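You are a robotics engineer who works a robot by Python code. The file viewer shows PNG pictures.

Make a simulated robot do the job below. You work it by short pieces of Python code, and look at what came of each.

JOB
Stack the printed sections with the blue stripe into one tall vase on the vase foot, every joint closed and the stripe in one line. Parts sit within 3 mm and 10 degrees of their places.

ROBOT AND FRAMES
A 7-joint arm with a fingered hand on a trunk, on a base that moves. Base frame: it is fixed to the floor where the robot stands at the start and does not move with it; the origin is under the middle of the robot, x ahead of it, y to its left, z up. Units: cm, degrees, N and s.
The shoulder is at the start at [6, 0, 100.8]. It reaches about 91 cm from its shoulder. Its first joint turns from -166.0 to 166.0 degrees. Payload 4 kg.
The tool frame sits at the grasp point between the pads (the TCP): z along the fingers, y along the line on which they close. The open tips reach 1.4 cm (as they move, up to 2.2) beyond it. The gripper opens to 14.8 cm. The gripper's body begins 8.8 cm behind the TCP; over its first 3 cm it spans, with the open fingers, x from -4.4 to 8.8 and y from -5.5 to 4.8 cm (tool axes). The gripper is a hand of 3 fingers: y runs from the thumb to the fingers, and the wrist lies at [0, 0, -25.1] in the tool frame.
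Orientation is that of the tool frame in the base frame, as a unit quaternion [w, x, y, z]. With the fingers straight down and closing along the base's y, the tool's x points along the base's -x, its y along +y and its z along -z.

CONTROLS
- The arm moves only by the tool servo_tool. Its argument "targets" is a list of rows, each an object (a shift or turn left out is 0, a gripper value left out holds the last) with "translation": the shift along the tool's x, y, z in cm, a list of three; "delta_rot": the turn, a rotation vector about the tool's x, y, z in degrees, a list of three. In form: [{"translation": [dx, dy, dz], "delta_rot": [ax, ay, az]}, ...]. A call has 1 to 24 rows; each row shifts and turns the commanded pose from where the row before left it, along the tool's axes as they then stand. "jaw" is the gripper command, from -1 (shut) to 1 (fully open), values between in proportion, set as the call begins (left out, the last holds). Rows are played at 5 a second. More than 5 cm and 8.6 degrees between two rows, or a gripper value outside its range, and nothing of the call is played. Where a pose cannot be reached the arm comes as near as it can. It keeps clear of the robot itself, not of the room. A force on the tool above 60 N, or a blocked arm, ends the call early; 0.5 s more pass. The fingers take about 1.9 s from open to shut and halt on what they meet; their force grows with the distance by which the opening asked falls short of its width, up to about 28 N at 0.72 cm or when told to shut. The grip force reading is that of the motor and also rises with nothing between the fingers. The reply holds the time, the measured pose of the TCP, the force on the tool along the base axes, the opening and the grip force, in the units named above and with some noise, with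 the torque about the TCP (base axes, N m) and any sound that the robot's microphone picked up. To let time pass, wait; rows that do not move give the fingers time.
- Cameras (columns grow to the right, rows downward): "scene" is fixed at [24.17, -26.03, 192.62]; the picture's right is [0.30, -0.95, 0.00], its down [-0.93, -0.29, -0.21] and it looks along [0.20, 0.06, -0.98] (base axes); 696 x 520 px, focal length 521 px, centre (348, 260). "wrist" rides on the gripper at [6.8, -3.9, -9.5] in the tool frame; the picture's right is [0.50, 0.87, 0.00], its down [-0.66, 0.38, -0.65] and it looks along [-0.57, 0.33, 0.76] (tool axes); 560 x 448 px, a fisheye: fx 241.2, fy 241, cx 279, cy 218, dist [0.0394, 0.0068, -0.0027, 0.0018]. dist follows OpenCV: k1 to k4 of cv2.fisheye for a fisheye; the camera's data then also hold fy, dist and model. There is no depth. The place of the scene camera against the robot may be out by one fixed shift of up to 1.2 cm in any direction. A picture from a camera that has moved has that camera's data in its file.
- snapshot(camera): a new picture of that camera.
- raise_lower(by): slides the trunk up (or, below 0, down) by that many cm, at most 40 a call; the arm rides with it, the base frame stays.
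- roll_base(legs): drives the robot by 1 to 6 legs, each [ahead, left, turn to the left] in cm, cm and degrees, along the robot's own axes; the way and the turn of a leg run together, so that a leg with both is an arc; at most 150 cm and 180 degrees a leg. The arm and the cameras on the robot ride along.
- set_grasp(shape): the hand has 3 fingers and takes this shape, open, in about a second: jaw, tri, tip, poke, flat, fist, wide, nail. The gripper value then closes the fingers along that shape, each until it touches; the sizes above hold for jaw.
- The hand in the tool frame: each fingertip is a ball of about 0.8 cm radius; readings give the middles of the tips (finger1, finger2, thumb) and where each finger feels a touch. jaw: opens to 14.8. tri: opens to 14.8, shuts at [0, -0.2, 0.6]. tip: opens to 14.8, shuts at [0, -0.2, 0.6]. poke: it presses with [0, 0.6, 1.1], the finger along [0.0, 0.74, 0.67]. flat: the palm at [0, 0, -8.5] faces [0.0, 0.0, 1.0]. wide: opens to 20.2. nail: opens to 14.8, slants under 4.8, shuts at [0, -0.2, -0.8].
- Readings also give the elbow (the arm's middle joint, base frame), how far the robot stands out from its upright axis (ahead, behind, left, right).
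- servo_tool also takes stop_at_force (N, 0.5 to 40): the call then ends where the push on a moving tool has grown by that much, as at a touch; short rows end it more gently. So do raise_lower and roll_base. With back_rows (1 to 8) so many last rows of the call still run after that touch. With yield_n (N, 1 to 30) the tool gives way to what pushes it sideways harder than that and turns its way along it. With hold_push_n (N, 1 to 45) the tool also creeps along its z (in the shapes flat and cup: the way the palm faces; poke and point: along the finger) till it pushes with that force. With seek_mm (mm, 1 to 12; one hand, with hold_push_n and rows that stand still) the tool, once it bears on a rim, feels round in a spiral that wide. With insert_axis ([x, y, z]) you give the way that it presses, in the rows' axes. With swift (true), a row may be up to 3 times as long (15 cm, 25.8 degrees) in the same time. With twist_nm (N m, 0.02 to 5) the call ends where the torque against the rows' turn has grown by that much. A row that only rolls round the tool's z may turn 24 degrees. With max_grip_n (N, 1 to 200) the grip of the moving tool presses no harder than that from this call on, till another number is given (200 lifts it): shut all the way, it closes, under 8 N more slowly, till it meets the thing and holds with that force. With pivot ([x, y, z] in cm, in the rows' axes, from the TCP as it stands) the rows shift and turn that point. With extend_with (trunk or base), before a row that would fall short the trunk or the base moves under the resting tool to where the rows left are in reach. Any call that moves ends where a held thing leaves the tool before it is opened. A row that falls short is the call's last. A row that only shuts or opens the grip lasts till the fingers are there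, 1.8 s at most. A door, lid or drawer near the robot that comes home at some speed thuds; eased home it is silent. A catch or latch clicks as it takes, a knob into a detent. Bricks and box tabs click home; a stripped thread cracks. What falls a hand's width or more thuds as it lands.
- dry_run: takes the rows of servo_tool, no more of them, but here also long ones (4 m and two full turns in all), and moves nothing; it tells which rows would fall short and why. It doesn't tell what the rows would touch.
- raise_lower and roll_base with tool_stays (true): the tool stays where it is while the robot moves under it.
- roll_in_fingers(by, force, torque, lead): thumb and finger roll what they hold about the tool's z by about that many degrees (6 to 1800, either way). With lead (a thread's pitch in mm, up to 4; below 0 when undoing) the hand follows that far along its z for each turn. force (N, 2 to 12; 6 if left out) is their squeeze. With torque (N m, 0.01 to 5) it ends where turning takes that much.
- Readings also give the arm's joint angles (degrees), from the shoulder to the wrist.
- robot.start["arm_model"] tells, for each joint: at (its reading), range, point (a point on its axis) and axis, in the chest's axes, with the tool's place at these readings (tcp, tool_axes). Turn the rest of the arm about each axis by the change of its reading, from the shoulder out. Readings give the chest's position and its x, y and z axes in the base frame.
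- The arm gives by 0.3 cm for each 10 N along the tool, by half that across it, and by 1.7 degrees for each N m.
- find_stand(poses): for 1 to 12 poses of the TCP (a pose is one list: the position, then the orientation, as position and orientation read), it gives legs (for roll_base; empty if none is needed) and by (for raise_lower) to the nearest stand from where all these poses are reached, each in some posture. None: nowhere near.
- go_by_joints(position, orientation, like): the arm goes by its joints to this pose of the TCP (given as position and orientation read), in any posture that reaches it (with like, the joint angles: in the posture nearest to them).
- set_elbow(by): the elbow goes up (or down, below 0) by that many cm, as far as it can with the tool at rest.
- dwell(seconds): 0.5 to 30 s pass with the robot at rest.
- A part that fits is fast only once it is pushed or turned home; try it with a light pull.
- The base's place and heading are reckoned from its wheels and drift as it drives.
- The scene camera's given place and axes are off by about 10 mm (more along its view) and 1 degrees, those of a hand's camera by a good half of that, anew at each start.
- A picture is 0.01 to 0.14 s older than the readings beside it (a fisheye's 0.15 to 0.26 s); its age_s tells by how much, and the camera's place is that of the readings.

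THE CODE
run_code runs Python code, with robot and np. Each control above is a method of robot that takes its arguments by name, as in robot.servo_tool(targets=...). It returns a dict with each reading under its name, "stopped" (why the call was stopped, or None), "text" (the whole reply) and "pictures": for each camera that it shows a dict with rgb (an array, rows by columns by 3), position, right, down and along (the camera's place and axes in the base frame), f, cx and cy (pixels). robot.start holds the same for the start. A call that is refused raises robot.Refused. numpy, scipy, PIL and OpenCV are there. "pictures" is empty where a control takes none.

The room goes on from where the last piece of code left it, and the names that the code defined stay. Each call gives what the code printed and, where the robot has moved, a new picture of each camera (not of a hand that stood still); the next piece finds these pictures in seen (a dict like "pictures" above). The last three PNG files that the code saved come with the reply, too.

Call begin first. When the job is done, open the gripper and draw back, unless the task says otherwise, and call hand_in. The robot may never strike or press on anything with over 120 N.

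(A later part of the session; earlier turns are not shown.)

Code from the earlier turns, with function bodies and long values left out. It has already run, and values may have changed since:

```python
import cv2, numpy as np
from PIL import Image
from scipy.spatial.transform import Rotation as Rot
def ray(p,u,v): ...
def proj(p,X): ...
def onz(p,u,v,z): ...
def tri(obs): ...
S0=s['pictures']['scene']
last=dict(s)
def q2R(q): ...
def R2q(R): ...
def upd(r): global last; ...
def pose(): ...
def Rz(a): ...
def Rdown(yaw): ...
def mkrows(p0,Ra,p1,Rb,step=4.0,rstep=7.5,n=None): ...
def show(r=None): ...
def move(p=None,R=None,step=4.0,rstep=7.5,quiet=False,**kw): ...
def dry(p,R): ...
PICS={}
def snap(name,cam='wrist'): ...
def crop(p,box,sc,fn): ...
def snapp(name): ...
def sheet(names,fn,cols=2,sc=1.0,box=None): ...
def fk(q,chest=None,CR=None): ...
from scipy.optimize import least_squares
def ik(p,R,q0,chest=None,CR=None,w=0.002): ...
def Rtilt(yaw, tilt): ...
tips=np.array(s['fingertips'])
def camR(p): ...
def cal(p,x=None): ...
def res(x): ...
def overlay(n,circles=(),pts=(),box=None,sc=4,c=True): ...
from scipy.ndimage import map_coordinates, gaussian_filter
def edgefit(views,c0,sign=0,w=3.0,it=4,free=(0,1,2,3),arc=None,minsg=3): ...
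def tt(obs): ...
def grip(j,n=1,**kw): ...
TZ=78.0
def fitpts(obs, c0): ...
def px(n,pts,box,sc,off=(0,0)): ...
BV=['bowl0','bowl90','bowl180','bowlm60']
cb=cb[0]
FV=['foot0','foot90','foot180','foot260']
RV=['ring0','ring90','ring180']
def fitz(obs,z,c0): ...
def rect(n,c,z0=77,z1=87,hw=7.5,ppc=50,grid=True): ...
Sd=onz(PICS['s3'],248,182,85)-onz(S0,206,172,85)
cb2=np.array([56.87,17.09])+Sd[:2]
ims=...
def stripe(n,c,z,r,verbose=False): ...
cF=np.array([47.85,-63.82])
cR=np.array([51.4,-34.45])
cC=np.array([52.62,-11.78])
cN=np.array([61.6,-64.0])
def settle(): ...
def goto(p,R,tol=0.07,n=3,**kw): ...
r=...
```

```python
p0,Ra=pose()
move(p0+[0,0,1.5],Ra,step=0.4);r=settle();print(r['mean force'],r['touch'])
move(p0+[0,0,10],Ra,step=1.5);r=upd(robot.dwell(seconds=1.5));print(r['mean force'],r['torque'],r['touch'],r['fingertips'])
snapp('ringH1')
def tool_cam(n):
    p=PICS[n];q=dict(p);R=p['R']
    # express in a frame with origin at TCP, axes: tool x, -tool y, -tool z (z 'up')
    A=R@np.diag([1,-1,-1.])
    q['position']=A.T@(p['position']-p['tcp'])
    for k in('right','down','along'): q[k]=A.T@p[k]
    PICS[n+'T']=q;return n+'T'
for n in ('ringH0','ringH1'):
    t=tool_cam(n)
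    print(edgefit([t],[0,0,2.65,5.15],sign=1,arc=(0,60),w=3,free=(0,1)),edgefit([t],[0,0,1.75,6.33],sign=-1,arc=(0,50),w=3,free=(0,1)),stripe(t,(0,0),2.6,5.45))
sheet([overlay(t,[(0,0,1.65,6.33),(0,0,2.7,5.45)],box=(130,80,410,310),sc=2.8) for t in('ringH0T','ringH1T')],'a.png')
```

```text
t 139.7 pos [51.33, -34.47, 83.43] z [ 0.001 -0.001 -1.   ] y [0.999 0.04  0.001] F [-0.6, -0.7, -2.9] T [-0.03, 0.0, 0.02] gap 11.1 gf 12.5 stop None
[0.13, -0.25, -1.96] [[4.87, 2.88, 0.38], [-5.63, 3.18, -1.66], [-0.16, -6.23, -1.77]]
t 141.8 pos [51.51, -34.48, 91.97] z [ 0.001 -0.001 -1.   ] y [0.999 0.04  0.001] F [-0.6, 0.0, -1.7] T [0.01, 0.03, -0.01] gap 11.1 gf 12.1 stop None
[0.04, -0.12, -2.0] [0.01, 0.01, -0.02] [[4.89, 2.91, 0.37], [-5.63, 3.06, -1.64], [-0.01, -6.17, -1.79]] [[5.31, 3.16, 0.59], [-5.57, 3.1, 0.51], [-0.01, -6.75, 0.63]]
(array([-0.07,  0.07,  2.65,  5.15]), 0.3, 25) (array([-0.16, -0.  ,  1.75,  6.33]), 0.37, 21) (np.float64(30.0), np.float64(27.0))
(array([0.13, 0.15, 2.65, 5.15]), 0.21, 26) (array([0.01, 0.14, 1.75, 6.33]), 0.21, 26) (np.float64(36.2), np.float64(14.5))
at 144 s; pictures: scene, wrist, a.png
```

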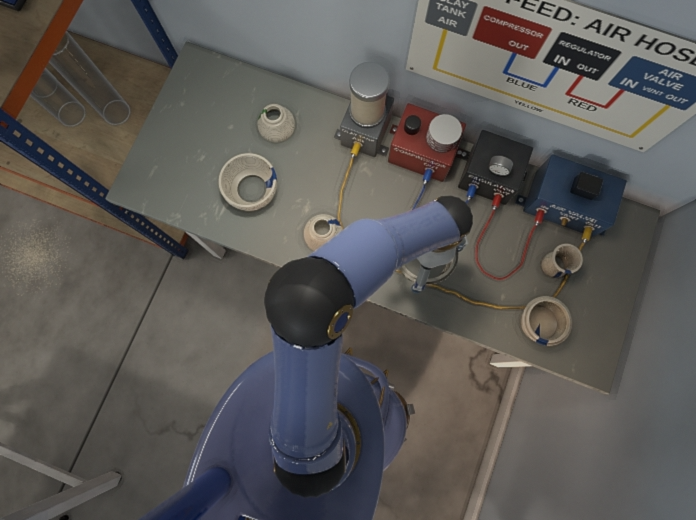

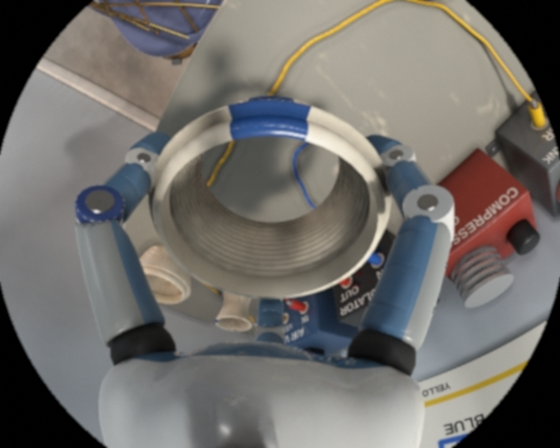

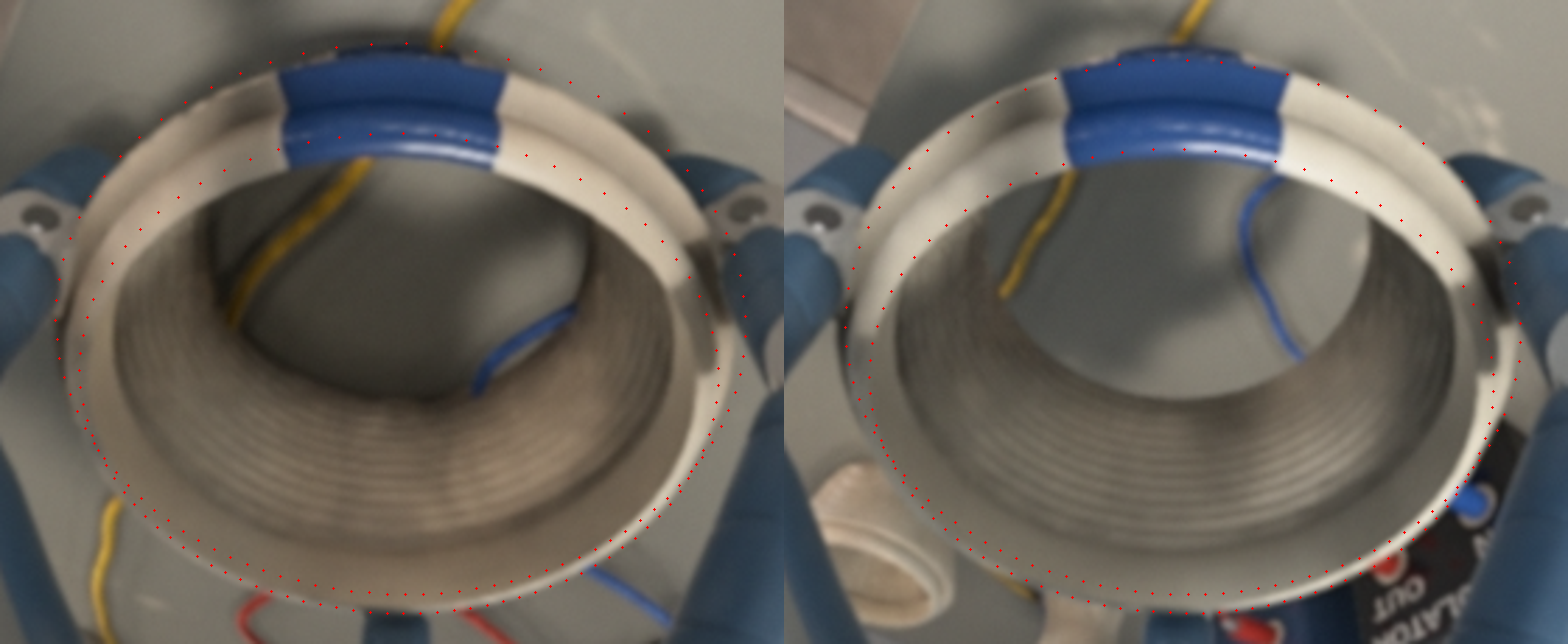

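```python
ns=[n for n in PICS if 'tcp' in PICS[n] and not n.endswith('T')]
CP=np.mean([PICS[n]['R'].T@(PICS[n]['position']-PICS[n]['tcp']) for n in ns],0)
CRm=Rot.from_matrix([PICS[n]['R'].T@camR(PICS[n]) for n in ns]).mean().as_matrix()
print(CP)
def tool_cam(n):
    q=dict(PICS[n]);D=np.diag([1,-1,-1.])
    q['position']=D@CP;q['right'],q['down'],q['along']=(D@CRm).T
    PICS[n+'T']=q;return n+'T'
for n in ('ringH0','ringH1'):
    t=tool_cam(n)
    print(edgefit([t],[0,0,2.65,5.15],sign=1,arc=(0,60),w=3,free=(0,1)),edgefit([t],[0,0,1.7,6.33],sign=-1,arc=(15,50),w=3,free=(0,1)),edgefit([t],[0,0,1.4,5.15],sign=1,arc=(100,180),w=3,free=(0,1,2)))
RP=Rdown(-31.4)
goto([55,-57,95],RP,step=2.5);snapp('footC1')
print(edgefit(['footC1'],[*cF,83.2,5.23],sign=-1,arc=(0,110),w=3,free=(0,1)),stripe('footC1',cF,84.1,4.3))
Image.fromarray(overlay('footC1',[(*cF,83.1,5.25),(*cF,84.15,4.2)],box=(160,0,400,200),sc=4)).save('a.png')
```

```text
[ 6.73682353 -3.90023205 -9.43764301]
(array([ 0.08, -0.  ,  2.65,  5.15]), 0.39, 28) (array([-0.03, -0.04,  1.7 ,  6.33]), 0.25, 22) (array([-0.08,  0.11,  1.4 ,  5.15]), 0.25, 49)
(array([0.08, 0.03, 2.65, 5.15]), 0.45, 33) (array([-0.05, -0.01,  1.7 ,  6.33]), 0.21, 22) (array([-0.24,  0.1 ,  1.34,  5.15]), 0.25, 45)
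t 147.7 pos [54.93, -56.92, 94.99] z [-0.004 -0.001 -1.   ] y [ 0.518  0.855 -0.003] F [-0.4, -0.2, -1.9] T [-0.02, -0.01, 0.0] gap 11.11 gf 12.0 stop None
(array([ 47.81, -63.77,  83.2 ,   5.23]), 0.23, 57) (np.float64(177.8), np.float64(23.5))
at 148 s; pictures: scene, wrist, a.png
```

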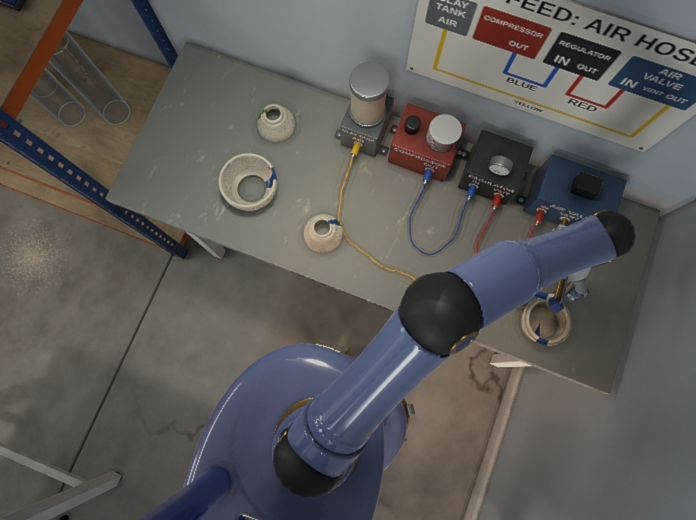

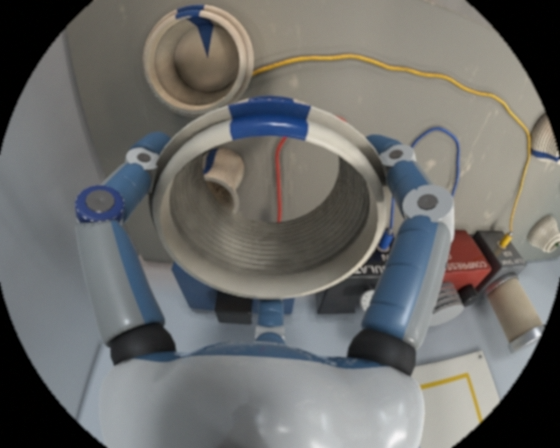

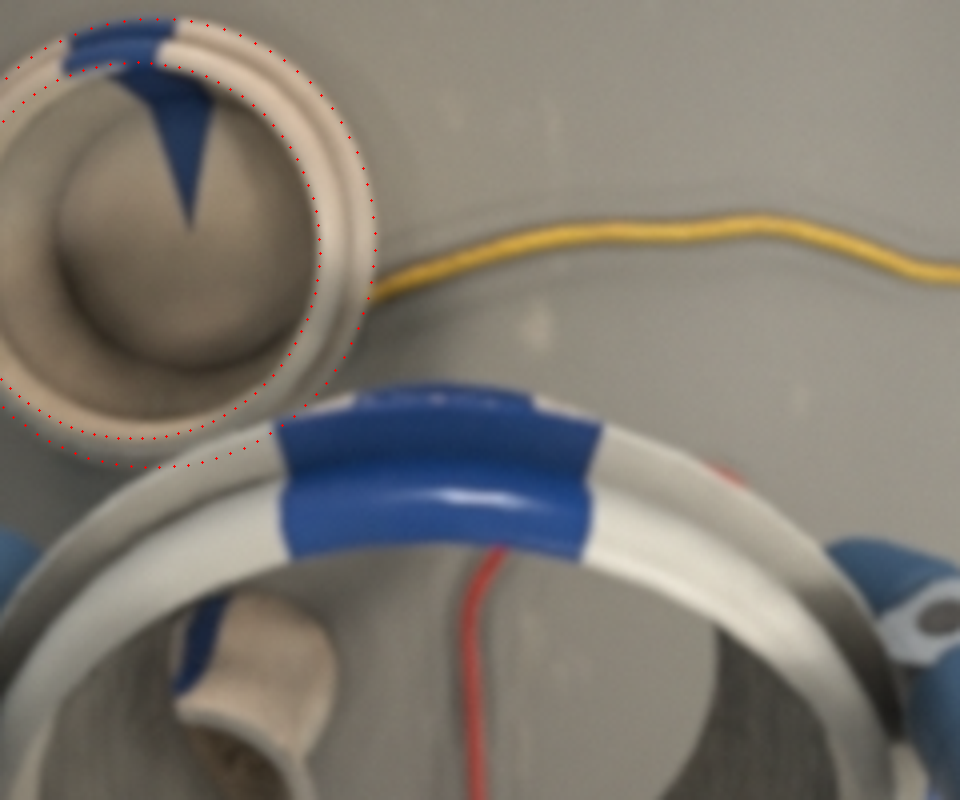

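```python
cF=np.array([47.83,-63.8])
move([*cF,93],RP,step=2.5,quiet=True)
goto([*cF,89.2],RP,step=1.5)
def descend(dz,step=0.15,F=3.0):
    p0,Ra=pose();n=int(np.ceil(dz/step))
    rows=[{'translation':[float(x) for x in Ra.T@np.array([0,0,-dz/n])],'delta_rot':[0,0,0]}]*n
    for i in range(0,n,24):
        r=upd(robot.servo_tool(targets=rows[i:i+24],stop_at_force=F))
        if r['stopped']:break
    st=r['stopped'];txt=[l for l in r['text'].split('\n') if 'sound' in l or 'heard' in l]
    r=upd(robot.dwell(seconds=0.8));print(st,txt,'| pos',r['position'],'F',r['mean force'],'T',r['torque'],'gap',r['finger_gap'],r.get('touch'))
    return r
r=descend(2.6)
snapp('ringP')
```

```text
t 153.7 pos [47.74, -63.84, 88.92] z [ 0.002 -0.007 -1.   ] y [ 0.518  0.855 -0.005] F [-0.4, 0.0, -1.9] T [-0.02, 0.02, 0.0] gap 11.16 gf 12.6 stop None
stopped in row 16: the force on the tool changed by as much as was asked; the commanded pose now lies on the row's line, as far along as the tool got [] | pos [47.79, -63.99, 87.28] F [0.14, -0.33, -0.99] T [0.08, 0.03, 0.02] gap 11.15 [[5.01, 2.79, 0.44], [-5.11, 2.7, 0.4], [0.01, -6.31, -1.74]]
at 159 s; pictures: scene, wrist
```

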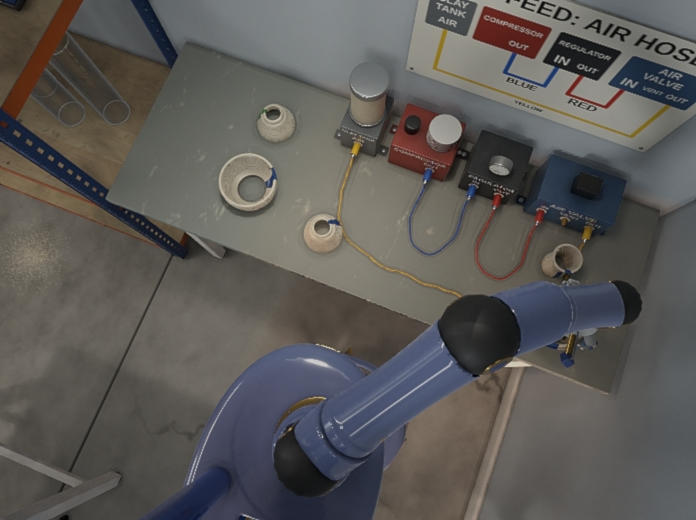

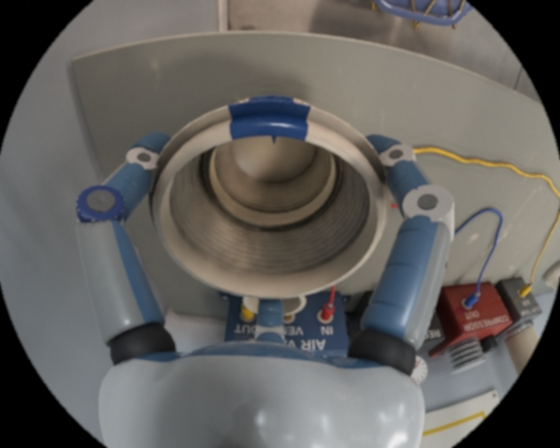

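```python
r=descend(0.6,step=0.1,F=6)
r=grip(0.8,2);print(r['finger_gap'],r['ft_force'],r.get('touch'))
r=grip(1,2)
p0,Ra=pose()
move([p0[0],p0[1],91],Ra,step=0.8,stop_at_force=4)
move([*cF,96],RP);snapp('st1a')
move([*cF,96],Rdown(-120),quiet=True);snapp('st1b')
move([*cF,96],Rdown(-210),quiet=True);snapp('st1c')
V=['st1a','st1b','st1c']
print(edgefit(V,[*cF,88.8,6.3],sign=-1,arc=(0,110),w=3),[stripe(n,cF,89.7,5.45) for n in V])
sheet([overlay(n,[(*cF,88.8,6.3)],box=(170,50,380,240),sc=3.5) for n in V],'a.png')
```

```text
stopped in row 5: the force on the tool changed by as much as was asked; the commanded pose now lies on the row's line, as far along as the tool got [] | pos [47.96, -63.82, 87.21] F [0.03, 0.25, -0.55] T [0.06, 0.0, 0.0] gap 11.11 [[4.79, 2.73, 0.43], [-5.06, 2.82, 0.39], [-0.21, -6.39, -1.87]]
13.29 [0.0, 0.8, 0.0] None
t 165.5 pos [47.68, -63.91, 90.96] z [ 0.002 -0.001 -1.   ] y [0.518 0.855 0.001] F [0.1, -0.6, 0.1] T [0.01, 0.01, 0.0] gap 14.6 gf 0.0 stop None
t 166.3 pos [47.92, -63.77, 95.94] z [-0.004 -0.005 -1.   ] y [ 0.52   0.854 -0.006] F [0.0, -0.1, -0.4] T [0.01, 0.04, 0.0] gap 14.61 gf 0.1 stop None
(array([ 47.86, -63.87,  88.53,   6.33]), 0.26, 134) [(np.float64(179.2), np.float64(26.5)), (np.float64(177.2), np.float64(24.5)), (np.float64(179.2), np.float64(21.5))]
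at 174 s; pictures: scene, wrist, a.png
```

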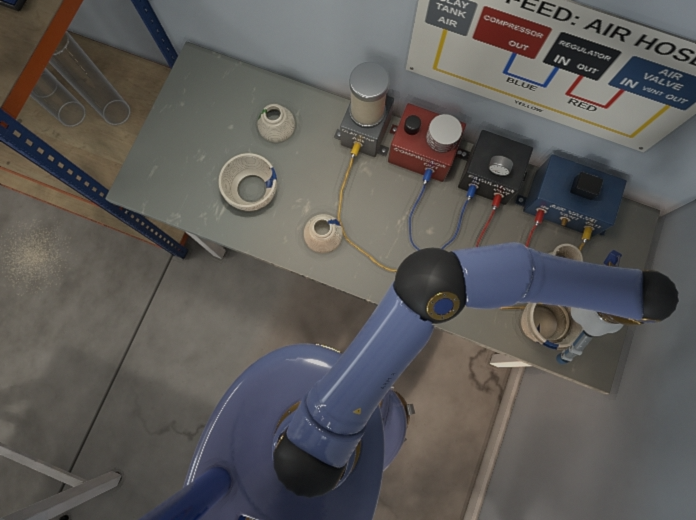

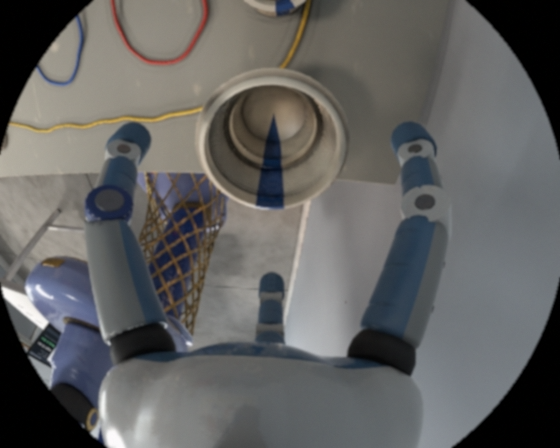

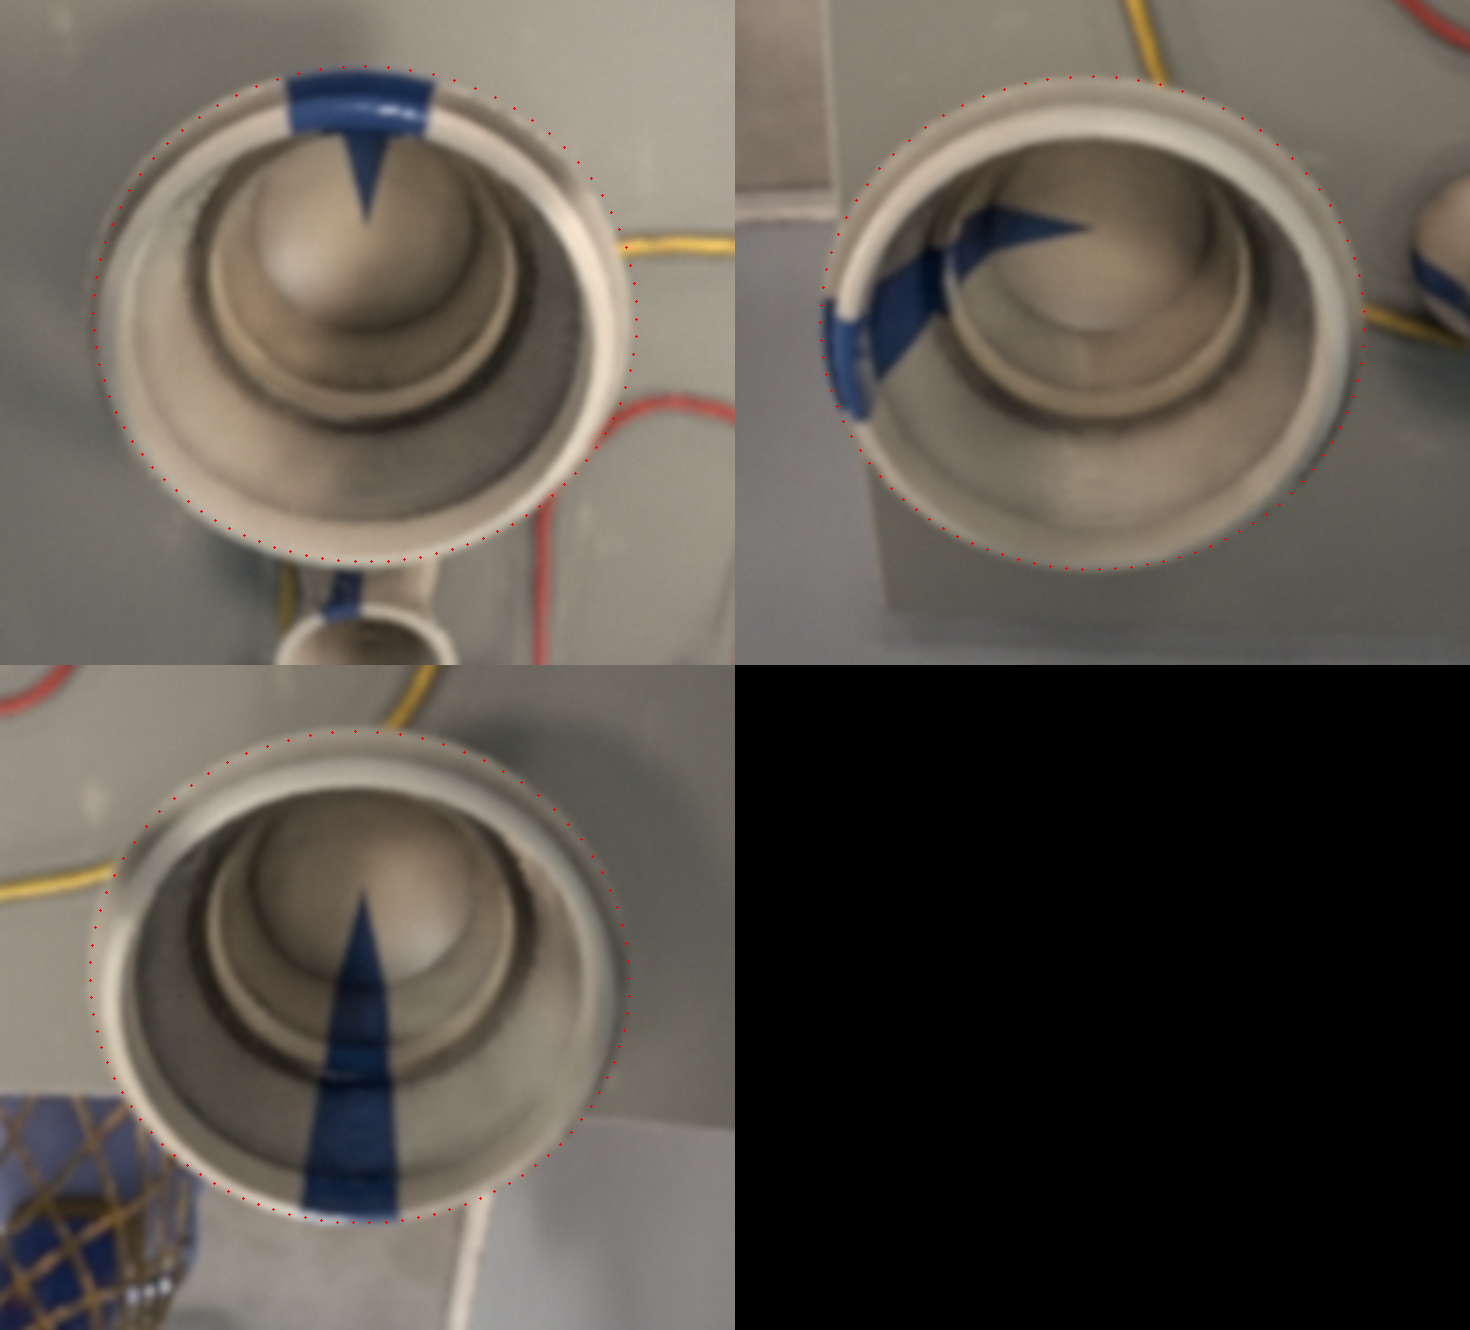

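```python
move([48,-45,100],Rdown(-120),quiet=True)
move([50,-10,100],Rdown(-40),quiet=True)
goto([55,6,93],Rdown(-30));snapp('bw1')
print(last['joint angles'],last['elbow'])
goto([55,6,93],Rdown(60));snapp('bw2')
c=edgefit(['bw1','bw2'],[*cb2,84.85,6.4],sign=-1,arc=(50,180),w=5);print(c);cB=c[0][:2]
print([stripe(n,cB,84.9,6.1) for n in ('bw1','bw2')])
# finger joints in the thumb's plane
t=tool_cam('bw1');pc=cal(PICS[t])
def onx(u,v,x):
    d=ray(pc,u,v);X=pc['position']+d*(x-pc['position'][0])/d[0];return (round(X[1],1),round(-X[2],1))
print('open',onx(111,202,0.95),onx(124,149,0.8),onx(133,139,0),onx(142,348,0.5))
print('0.6',onx(121/1.2,240/1.2,0.95),onx(173/1.2,188/1.2,0.8))
print('shut',onx(174,208,0.95),onx(233,193,0.8))
sheet(['bw1','bw2'],'a.png',sc=1.4)
```

```text
t 183.7 pos [54.83, 6.08, 92.96] z [ 0.001  0.002 -1.   ] y [0.502 0.865 0.002] F [-0.4, 0.1, 0.2] T [0.0, 0.01, -0.02] gap 14.61 gf 0.2 stop None
[-50.0, 43.6, -22.5, 83.0, 18.4, 57.1, -36.9] [28.73, -6.32, 132.33]
t 190.2 pos [54.91, 5.78, 93.04] z [ 0.002  0.001 -1.   ] y [-0.868  0.496 -0.001] F [0.8, -0.3, 0.7] T [-0.01, 0.02, 0.02] gap 14.61 gf 0.0 stop None
(array([57.72,  7.33, 84.84,  6.41]), 0.25, 155)
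[(np.float64(303.2), np.float64(24.5)), (np.float64(302.0), np.float64(25.0))]
open (np.float64(6.6), np.float64(-5.0)) (np.float64(7.9), np.float64(-1.7)) (np.float64(8.5), np.float64(0.5)) (np.float64(3.9), np.float64(-9.0))
0.6 (np.float64(7.0), np.float64(-5.1)) (np.float64(6.9), np.float64(-1.6))
shut (np.float64(4.5), np.float64(-4.0)) (np.float64(2.4), np.float64(-1.5))
at 191 s; pictures: scene, wrist, a.png
```

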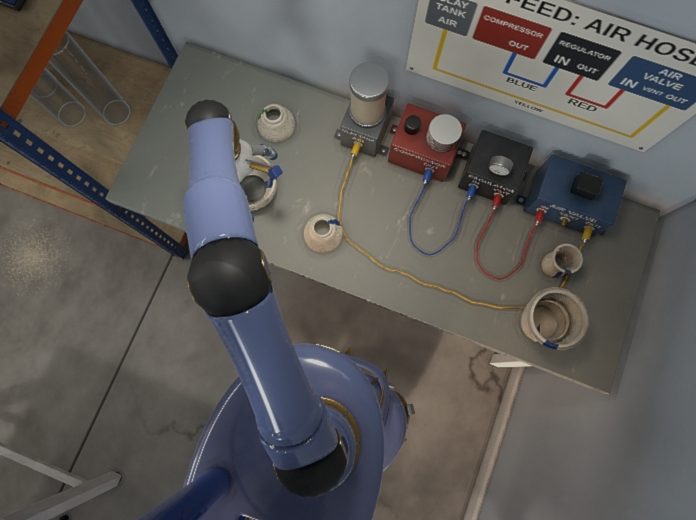

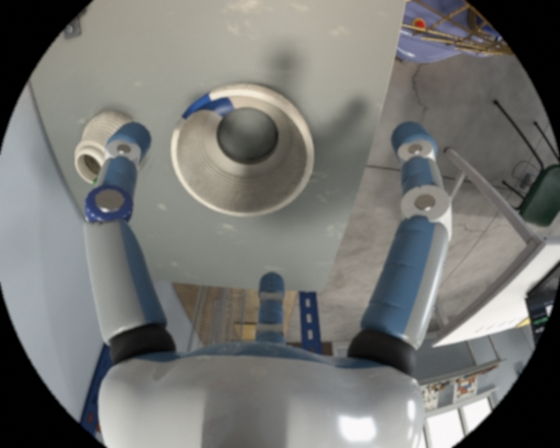

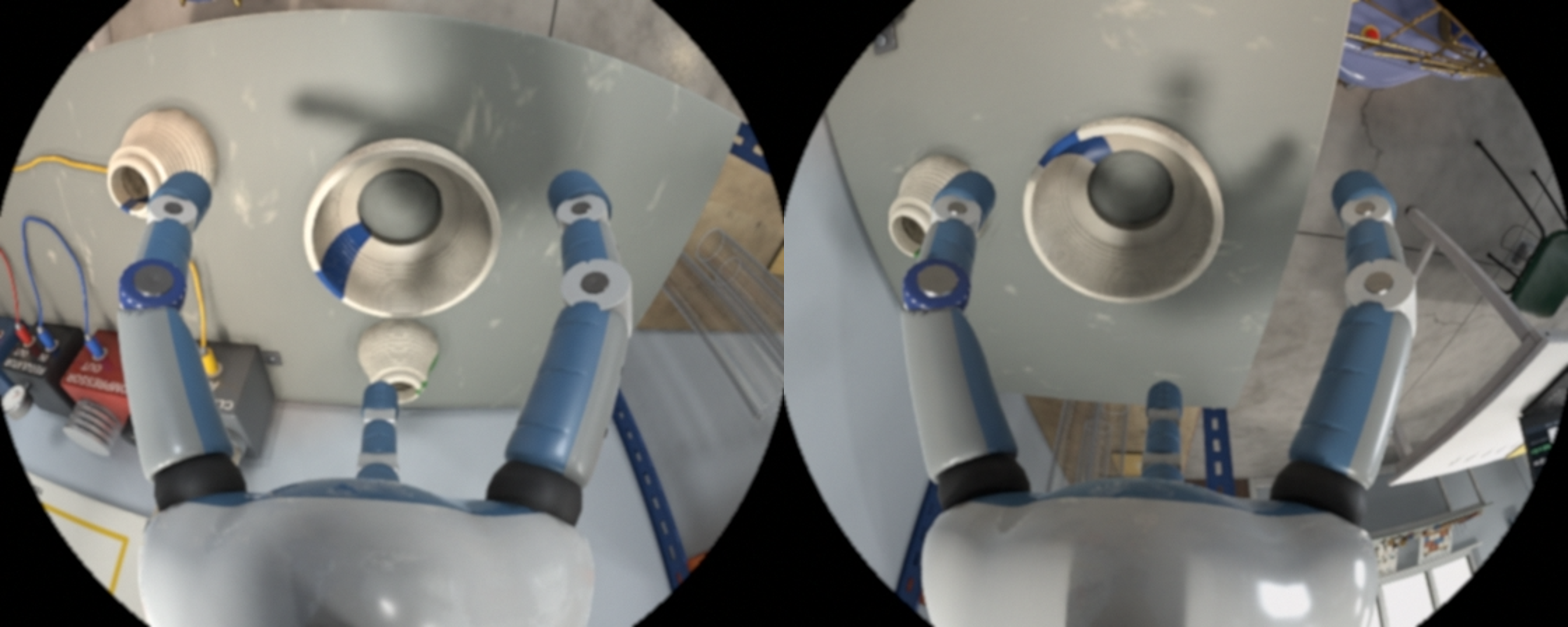

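```python
E=[onz(cal(PICS['bw1']),u/1.4-.5,v/1.4-.5,TZ) for u,v in [(200,19),(330,10),(550,37),(737,121)]]+[onz(cal(PICS['bw2']),(u-784)/1.4-.5,v/1.4-.5,TZ) for u,v in [(1350,0),(1310,170),(1243,400)]]
E=np.array(E);print(E.round(1))
ek=np.polyfit(E[:,1],E[:,0],1);print(ek,np.degrees(np.arctan(ek[0])))
def Rside(az,roll=0,pitch=0):
    # hand points along azimuth az, thumb up at roll 0
    z=np.array([np.cos(np.radians(az))*np.cos(np.radians(pitch)),np.sin(np.radians(az))*np.cos(np.radians(pitch)),-np.sin(np.radians(pitch))])
    x=np.array([np.sin(np.radians(az)),-np.cos(np.radians(az)),0]);y=np.cross(z,x)
    return np.stack([x,y,z],1)@Rz(roll)
print(Rside(0).round(2))
AZ=-4
chest=np.array(last['chest position'])
for dz in (0,-10):
  for q0 in ([-20,60,30,120,30,-80,0],[-70,60,-40,120,-60,-80,0],[-60,70,-70,110,90,70,0],[0,70,80,110,90,-80,0]):
    q=q0;print('dz',dz,q0)
    for P,R in (([58,7.3,85.2],Rside(AZ)),([48,8,85.2],Rside(AZ)),([54,8,96],Rside(AZ)),([54,8,89],Rside(AZ,180)),([42,8,78],Rside(AZ,180)),([51,8,77.8],Rside(AZ,180))):
        if R[2,1]>0 and fk(q)[1][2,1]<0: q=np.array(q);q[6]+=180 if q[6]<0 else -180
        q,e=ik(np.array(P),R,q,chest=chest+[0,0,dz]);print('  ',P,q.round(0),round(e,2),'elbow',fk(q,chest+[0,0,dz])[2][3].round(0))
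```

```text
[[42.1 -7.  78. ]
 [43.   2.5 78. ]
 [43.9 17.6 78. ]
 [45.7 39.1 78. ]
 [42.4 -8.2 78. ]
 [43.5  5.3 78. ]
 [44.5 37.5 78. ]]
[ 0.06082308 42.84498287] 3.480617971190777
[[ 0.  0.  1.]
 [-1.  0.  0.]
 [ 0. -1.  0.]]
dz 0 [-20, 60, 30, 120, 30, -80, 0]
   [58, 7.3, 85.2] [  -3.  112.   66.  101.  -19. -115.  110.] 0.0 elbow [ 42. -20.  97.]
   [48, 8, 85.2] [   3.  118.   62.  117.  -31. -115.  101.] 4.08 elbow [ 40. -23.  93.]
   [54, 8, 96] [   3.  118.   81.  117.  -32. -115.   84.] 1.49 elbow [ 41. -23.  94.]
   [54, 8, 89] [   2.  118.   72.  111.  -30. -115.  -84.] 1.35 elbow [ 40. -22.  94.]
   [42, 8, 78] [  -1.  118.   51.  116.  -27. -115.  -66.] 6.63 elbow [ 40. -22.  93.]
   [51, 8, 77.8] [  -5.  118.   58.  100.  -21. -115.  -63.] 2.38 elbow [ 40. -19.  93.]
dz 0 [-70, 60, -40, 120, -60, -80, 0]
   [58, 7.3, 85.2] [-109.  107.  -62.  101.  -58.   23.   -8.] 0.0 elbow [ 4.  6. 99.]
   [48, 8, 85.2] [-121.   99.  -52.  108.  -53.   33.  -12.] 0.0 elbow [ -3.   5. 104.]
   [54, 8, 96] [-118.   95.  -68.  115.  -63.   18.  -13.] 0.0 elbow [ -2.   6. 107.]
   [54, 8, 89] [-116.  100.  -61.  108.  -58.   24.  170.] 0.0 elbow [ -0.   6. 103.]
   [42, 8, 78] [-124.  102.  -42.  100.  -46.   44.  167.] 0.0 elbow [ -5.   3. 101.]
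   [51, 8, 77.8] [-114.  108.  -50.   95.  -50.   37.  169.] 0.0 elbow [ 1.  5. 98.]
dz 0 [-60, 70, -70, 110, 90, 70, 0]
   [58, 7.3, 85.2] [-114.  118.  -70.  101.  161.  -15.  142.] 0.01 elbow [ 2.  3. 94.]
   [48, 8, 85.2] [-130.  111.  -62.  108.  162.  -23.  141.] 0.0 elbow [-6.  1. 97.]
   [54, 8, 96] [-121.  105.  -75.  115.  155.  -10.  135.] 0.0 elbow [ -3.   5. 101.]
   [54, 8, 89] [-121.  112.  -69.  108.  159.  -15.  -40.] 0.0 elbow [-2.  3. 97.]
   [42, 8, 78] [-135.  113.  -53.  100.  164.  -36.  -35.] 0.0 elbow [-8. -2. 95.]
   [51, 8, 77.8] [-122.  118.  -59.   95.  157.  -29.  -30.] 0.0 elbow [-1.  1. 93.]
dz 0 [0, 70, 80, 110, 90, -80, 0]
   [58, 7.3, 85.2] [ -19.   89.   44.  101.   19. -115.  142.] 0.0 elbow [ 42. -12. 109.]
   [48, 8, 85.2] [ -44.   79.   28.  108.   53. -115.  168.] 0.0 elbow [ 34.  -0. 114.]
   [54, 8, 96] [ -37.   61.   29.  115.   52. -106.  159.] 0.0 elbow [ 35.  -5. 125.]
   [54, 8, 89] [ -39.   72.   26.  108.   49. -108.  -17.] 0.0 elbow [ 36.  -3. 118.]
   [42, 8, 78] [ -56.   89.   24.  100.   61. -115.   -4.] 0.0 elbow [ 29.   4. 108.]
   [51, 8, 77.8] [ -51.   87.   17.   95.   55. -105.   -8.] 0.0 elbow [ 32.   2. 109.]
dz -10 [-20, 60, 30, 120, 30, -80, 0]
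   [58, 7.3, 85.2] [ -16.   75.   49.  111.   27. -115.  139.] 0.0 elbow [ 42. -13. 107.]
   [48, 8, 85.2] [ -40.   64.   34.  119.   56. -115.  162.] 0.0 elbow [ 34.  -3. 113.]
   [54, 8, 96] [ -31.   46.   37.  120.   55. -102.  149.] 0.0 elbow [ 32.  -9. 122.]
   [54, 8, 89] [ -34.   57.   33.  117.   52. -106.  -25.] 0.0 elbow [ 35.  -7. 117.]
   [42, 8, 78] [ -55.   73.   26.  114.   67. -115.   -5.] 0.0 elbow [ 29.   3. 108.]
   [51, 8, 77.8] [ -49.   71.   19.  109.   58. -105.  -10.] 0.0 elbow [ 32.   1. 108.]
dz -10 [-70, 60, -40, 120, -60, -80, 0]
   [58, 7.3, 85.2] [-113.  101.  -72.  111.  -63.   12.   -9.] 0.0 elbow [ 2.  7. 93.]
   [48, 8, 85.2] [-126.   90.  -63.  119.  -57.   25.  -17.] 0.0 elbow [-6.  4. 99.]
   [54, 8, 96] [-120.   86.  -79.  120.  -67.   12.  -21.] 0.0 elbow [ -3.   6. 102.]
   [54, 8, 89] [-119.   93.  -72.  117.  -63.   15.  165.] 0.0 elbow [-2.  6. 98.]
   [42, 8, 78] [-130.   92.  -51.  114.  -48.   36.  163.] 0.0 elbow [-8.  3. 97.]
   [51, 8, 77.8] [-120.  100.  -58.  109.  -53.   26.  167.] 0.0 elbow [-2.  5. 93.]
dz -10 [-60, 70, -70, 110, 90, 70, 0]
   [58, 7.3, 85.2] [-115.  109.  -78.  111.  164.   -6.  129.] 0.0 elbow [ 1.  5. 89.]
   [48, 8, 85.2] [-131.  103.  -71.  119.  164.  -16.  128.] 0.0 elbow [-8.  2. 92.]
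   [54, 8, 96] [-121.   94.  -84.  120.  156.   -6.  120.] 0.0 elbow [-3.  6. 98.]
   [54, 8, 89] [-122.  102.  -78.  117.  161.   -8.  -54.] 0.0 elbow [-3.  5. 93.]
   [42, 8, 78] [-139.  105.  -60.  114.  164.  -27.  -43.] 0.0 elbow [-11.  -1.  90.]
   [51, 8, 77.8] [-126.  112.  -66.  109.  163.  -18.  -42.] 0.0 elbow [-4.  2. 87.]
dz -10 [0, 70, 80, 110, 90, -80, 0]
   [58, 7.3, 85.2] [ -16.   75.   49.  111.   27. -115.  139.] 0.0 elbow [ 42. -13. 107.]
   [48, 8, 85.2] [ -40.   64.   34.  119.   56. -115.  162.] 0.0 elbow [ 34.  -3. 113.]
   [54, 8, 96] [ -31.   46.   37.  120.   55. -102.  149.] 0.0 elbow [ 32.  -9. 122.]
   [54, 8, 89] [ -34.   57.   33.  117.   52. -106.  -25.] 0.0 elbow [ 35.  -7. 117.]
   [42, 8, 78] [ -55.   73.   26.  114.   67. -115.   -5.] 0.0 elbow [ 29.   3. 108.]
   [51, 8, 77.8] [ -49.   71.   19.  109.   58. -105.  -10.] 0.0 elbow [ 32.   1. 108.]
at 191 s; pictures: none, as the robot has not moved
```

```python
def ik_q3(p,R,q0,q3,chest):
    q0=np.array(q0,float)
    def f(q):
        pp,RR,_,_=fk(q,chest)
        return np.r_[pp-p,np.degrees(Rot.from_matrix(RR.T@R).as_rotvec())*0.3,(q[2]-q3)*0.1]
    r=least_squares(f,q0);return r.x,np.linalg.norm(r.fun)
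for az in (-4,20):
  for P in ([58,7.3,85.2],[44,8,78]):
    print('az',az,P);q=np.array([-109,100,-62,101,-58,23,-8.])
    for q3 in (-75,-60,-45,-30,-15,0,15,30,45):
        q,e=ik_q3(np.array(P),Rside(az),q,q3,chest+[0,0,-5]);print('   ',q.round(0),round(e,2),fk(q,chest+[0,0,-5])[2][3].round(0))
print(onz(S0,90,490,0),onz(S0,10,450,0), onz(S0,222,254,0))
print(last['joint angles'])
```

```text
az -4 [58, 7.3, 85.2]
    [-116.  116.  -75.  107.   -5.   10.  -55.] 0.0 [ 1.  4. 90.]
    [-107.   96.  -60.  107.  -76.   27.    1.] 0.0 [  4.   8. 101.]
    [-96.  81. -45. 107. -92.  46.   4.] 0.0 [ 10.   9. 108.]
    [ -83.   72.  -30.  107. -102.   61.    2.] 0.0 [ 17.   8. 113.]
    [ -70.   67.  -15.  107. -110.   74.   -2.] 0.0 [ 23.   5. 116.]
    [ -57.   65.   -0.  107. -119.   86.   -7.] 0.0 [ 28.   2. 117.]
    [ -44.   67.   15.  107. -128.   96.  -14.] 0.0 [ 34.  -2. 116.]
    [ -31.   72.   30.  107. -139.  106.  -24.] 0.0 [ 38.  -6. 113.]
    [ -19.   81.   45.  107. -156.  115.  -38.] 0.0 [ 42. -12. 108.]
az -4 [44, 8, 78]
    [-153.  144.  -75.  107.   60.   45.  -97.] 0.0 [ -4. -13.  78.]
    [-137.  115.  -60.  107.   -4.   28.  -49.] 0.0 [-9. -2. 90.]
    [-122.   95.  -45.  107.  -54.   41.  -10.] 0.0 [ -4.   5. 100.]
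    [-107.   84.  -30.  107.  -75.   59.    1.] 0.0 [  3.   8. 106.]
    [-92.  78. -15. 107. -88.  75.   4.] 0.0 [ 11.   9. 109.]
    [-77.  76.   0. 107. -99.  90.   3.] 0.0 [ 19.   8. 110.]
    [ -62.   78.   15.  107. -110.  105.   -1.] 0.0 [ 26.   5. 109.]
    [ -47.   84.   30.  107. -125.  120.   -9.] 0.0 [ 33.   1. 106.]
    [ -32.   95.   45.  107. -150.  133.  -28.] 0.0 [ 38.  -5. 100.]
az 20 [58, 7.3, 85.2]
    [-121.  135.  -75.  121.   18.  -24.  -60.] 0.0 [ 2. -3. 81.]
    [-106.  102.  -60.  121.   46.  -46. -116.] 0.0 [ 5.  7. 97.]
    [ -91.   82.  -45.  121.   45.  -64. -138.] 0.0 [ 13.   9. 108.]
    [ -76.   71.  -30.  121.   39.  -77. -153.] 0.0 [ 21.   6. 114.]
    [ -60.   65.  -15.  121.   33.  -86. -166.] 0.0 [ 28.   2. 117.]
    [ -45.   63.   -0.  121.   25.  -93. -178.] 0.0 [ 33.  -2. 118.]
    [ -30.   65.   15.  121.   17.  -98. -192.] 0.0 [ 38.  -8. 117.]
    [ -15.   71.   30.  121.    5. -101. -207.] 0.0 [ 42. -15. 114.]
    [  -0.   82.   45.  121.   -9. -101. -227.] 0.0 [ 45. -22. 108.]
az 20 [44, 8, 78]
    [-160.  136.  -55.  122.   88.    7. -123.] 2.11 [ -8. -15.  80.]
    [-159.  135.  -53.  123.   86.    3. -121.] 0.69 [ -9. -14.  81.]
    [-186.  153.  -45.  123.   96.   26. -118.] 0.0 [ -2. -24.  75.]
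    [-210.  160.  -30.  123.  100.   39. -115.] 0.0 [  3. -28.  73.]
    [-230.  163.  -15.  123.  102.   45. -113.] 0.0 [  6. -29.  73.]
    [-249.  164.    0.  123.  104.   51. -111.] 0.0 [  9. -31.  72.]
    [-268.  163.   15.  123.  106.   56. -109.] 0.0 [ 12. -31.  73.]
    [-288.  160.   30.  123.  108.   63. -107.] 0.0 [ 15. -32.  73.]
    [-312.  153.   45.  123.  113.   75. -103.] 0.0 [ 22. -33.  75.]
[-39.95390308  47.13107951   0.        ] [-36.31492949  79.12937491   0.        ] [52.16401086 32.91999042  0.        ]
[-37.3, 41.3, -2.9, 83.5, 2.4, 55.1, -116.6]
at 191 s; pictures: none, as the robot has not moved
```

```python
RA=Rside(AZ,-120);RB=Rside(AZ,60)
print((RA@tips.T).T.round(1),(RB@tips.T).T.round(1))
move([52,6,104],Rdown(60))
q,e=ik_q3(np.array([50,8,102.]),RA,[-96,70,-45,115,-92,46,-116],-45,np.array(last['chest position']));print(q.round(0),e)
qa=np.array(last['joint angles'])
for a in np.linspace(0,1,7):
    pp,RR,pts,_=fk(qa+(q-qa)*a);print(pp.round(0),pts[3].round(0),pts[5].round(0))
try:
    r=upd(robot.go_by_joints(position=[50,8,102],orientation=R2q(RA),like=[float(x) for x in q]));print(r['text'])
except robot.Refused as ex: print('ref',ex)
```

```text
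[[ 0.6 -0.   8.1]
 [ 0.  -7.2 -4.1]
 [ 1.   7.  -4.1]] [[ 0.6 -0.  -8.1]
 [ 1.   7.1  4.1]
 [ 0.1 -7.1  4.1]]
t 191.8 pos [51.83, 6.21, 104.06] z [-0.003  0.001 -1.   ] y [-0.864  0.504  0.003] F [-0.3, 0.2, -0.2] T [0.01, 0.04, 0.01] gap 14.61 gf 0.1 stop None
[-107.   57.  -45.  122.  -92.   53. -128.] 3.730920425708841e-11
[ 52.   6. 104.] [ 27. -12. 138.] [ 52.   6. 129.]
[51.  3. 98.] [ 26.  -8. 136.] [ 48.  10. 122.]
[51. -1. 96.] [ 23.  -4. 135.] [ 43.  13. 115.]
[52. -2. 96.] [ 20.  -1. 133.] [ 38.  14. 110.]
[53. -0. 98.] [ 16.   2. 131.] [ 33.  13. 106.]
[ 52.   3. 100.] [ 11.   4. 129.] [ 29.  12. 103.]
[ 50.   8. 102.] [  5.   4. 127.] [ 25.  10. 102.]
time_s: 194.1
position: [50.04, 7.95, 102.04]
orientation: [0.205, 0.69, 0.159, 0.676]
ft_force: [0.5, 0.1, -0.6]
torque: [0.0, 0.03, -0.03]
finger_gap: 14.61
grip_force: 0.0
shape: jaw
fingertips: [[7.12, 4.14, 0.61], [-7.09, 4.15, 0.62], [0.01, -8.18, 0.56]]
joint angles: [-105.5, 55.6, -43.5, 121.7, -92.4, 54.5, -128.1]
elbow: [6.0, 3.66, 127.52]
trunk travel left (down, up): [-54.2, 4.8]
robot x, y, heading: [4.83, -24.97, 0.2]
stands out: [46.9, 32.2, 43.6, 31.8]
chest position: [5.09, -25.16, 110.53]
chest axes: [[1.0, -0.0006, -0.0001], [0.0006, 1.0, -0.0002], [0.0001, 0.0002, 1.0]]
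at 194 s; pictures: scene, wrist
```

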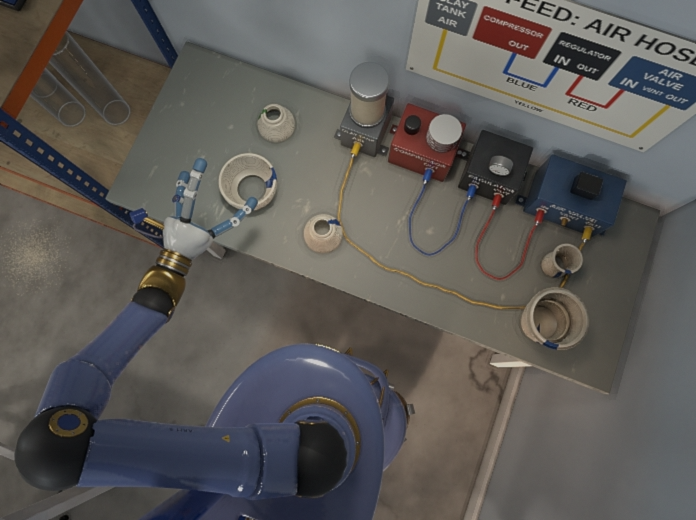

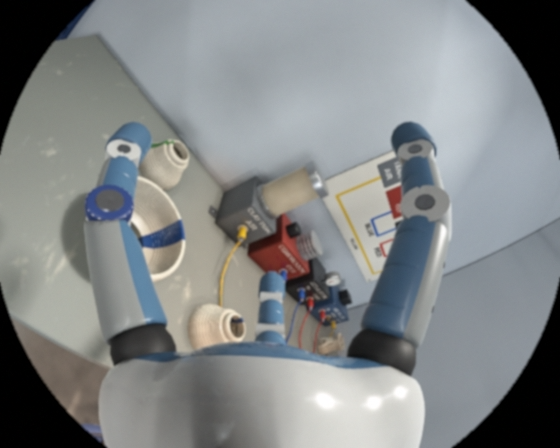

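```python
move([46,7,97],RA)
move([46,7,97],Rside(AZ,-30));move([46,7,97],RB);print(last['joint angles'],last['elbow'])
move([39.5,7,97],RB);print(last['joint angles'],last['elbow'])
dry([39.5,7,77.8],RB)
move([39.5,7,86],RB,step=2);print(last['joint angles'],last['elbow'])
snapp('edge1')
```

```text
t 194.9 pos [45.85, 7.02, 96.96] z [ 0.998 -0.065  0.002] y [-0.057 -0.862  0.504] F [-0.2, -0.4, -0.9] T [0.0, 0.02, -0.01] gap 14.61 gf 0.0 stop None
t 197.8 pos [46.17, 7.05, 96.96] z [ 0.997 -0.074  0.001] y [-0.036 -0.496 -0.868] F [0.3, -1.0, 0.6] T [0.02, -0.03, -0.01] gap 14.61 gf 0.1 stop None
t 200.5 pos [45.99, 6.99, 97.16] z [ 0.998 -0.069 -0.002] y [ 0.059  0.866 -0.496] F [0.5, -0.9, 0.5] T [0.02, 0.01, 0.01] gap 14.61 gf 0.0 stop None
[-107.0, 60.6, -36.2, 123.1, -87.3, 59.0, 57.1] [4.13, 4.81, 124.68]
t 201.4 pos [39.59, 7.01, 96.95] z [ 0.998 -0.069  0.001] y [ 0.06   0.86  -0.506] F [-0.5, 0.1, -0.4] T [-0.01, 0.0, -0.02] gap 14.61 gf 0.2 stop None
[-106.9, 55.1, -24.1, 125.4, -82.5, 70.8, 55.1] [3.58, 3.34, 127.06]
every row is in reach
fingertips at the last pose, as now bent (base frame): [[40.0, 6.9, 69.5], [40.5, 14.0, 81.8], [39.5, -0.1, 81.8]]
t 202.9 pos [39.63, 7.23, 85.86] z [ 0.998 -0.07   0.003] y [ 0.062  0.864 -0.5  ] F [-0.3, 0.2, 0.1] T [-0.03, 0.02, 0.0] gap 14.61 gf 0.1 stop None
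[-103.7, 74.0, -19.0, 113.5, -79.2, 71.0, 62.8] [4.48, 7.41, 116.87]
at 203 s; pictures: scene, wrist
```

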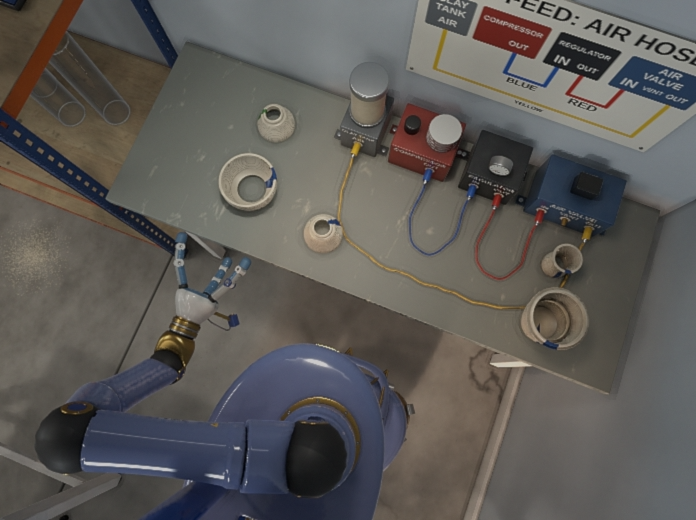

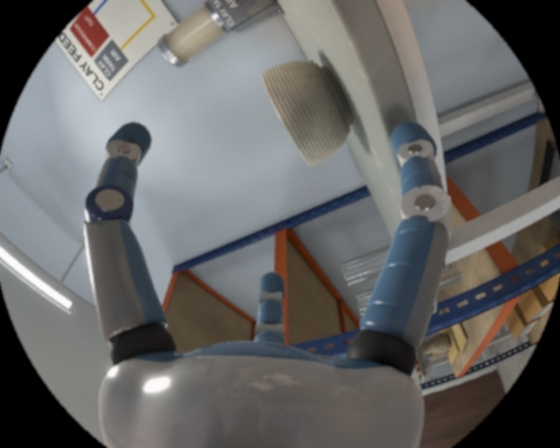

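```python
move([38.5,7,80],RB,step=1.5,stop_at_force=5);snapp('edge2')
move([38.5,7,73],RB,step=1.5,stop_at_force=5);snapp('edge3');print(last['joint angles'],last['elbow'])
def view(n,az,el,fov=90,size=(750,560)):
    p=PICS[n] if isinstance(n,str) else n
    pc=cal(p);a,e=np.radians([az,el])
    al=np.array([np.cos(a)*np.cos(e),np.sin(a)*np.cos(e),np.sin(e)]);rt=np.array([np.sin(a),-np.cos(a),0]);dn=np.cross(al,rt)
    f=size[0]/2/np.tan(np.radians(fov/2));u,v=np.meshgrid(np.arange(size[0]),np.arange(size[1]))
    D=al+rt*((u-size[0]/2)/f)[...,None]+dn*((v-size[1]/2)/f)[...,None]
    uv=proj(pc,pc['position']+D.reshape(-1,3)*30).astype(np.float32).reshape(size[1],size[0],2)
    im=cv2.remap(p['rgb'],uv[...,0],uv[...,1],cv2.INTER_CUBIC)
    return dict(rgb=im,position=pc['position'],right=rt,down=dn,along=al,f=f,cx=size[0]/2,cy=size[1]/2)
VV=[view(n,-3.5,el,100) for n,el in (('edge1',-10),('edge2',0),('edge3',10))]
for v in VV: print(v['position'].round(2),v['f'])
sheet([v['rgb'] for v in VV],'a.png')
```

```text
t 206.2 pos [38.25, 6.82, 79.92] z [ 0.997 -0.072  0.003] y [ 0.064  0.864 -0.5  ] F [0.4, 0.3, 1.0] T [0.01, 0.0, 0.0] gap 14.61 gf 0.2 stop None
t 209.9 pos [38.6, 7.03, 72.92] z [ 0.997 -0.072  0.003] y [ 0.064  0.864 -0.5  ] F [0.6, -0.5, 0.7] T [-0.01, -0.01, -0.04] gap 14.61 gf 0.0 stop None
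[-101.2, 94.7, -14.6, 92.7, -75.0, 74.1, 63.3] [5.53, 7.83, 104.38]
[28.36  0.75 81.35] 314.66236169148
[27.07  0.59 75.39] 314.66236169148
[27.47  0.73 68.42] 314.66236169148
at 210 s; pictures: scene, wrist, a.png
```

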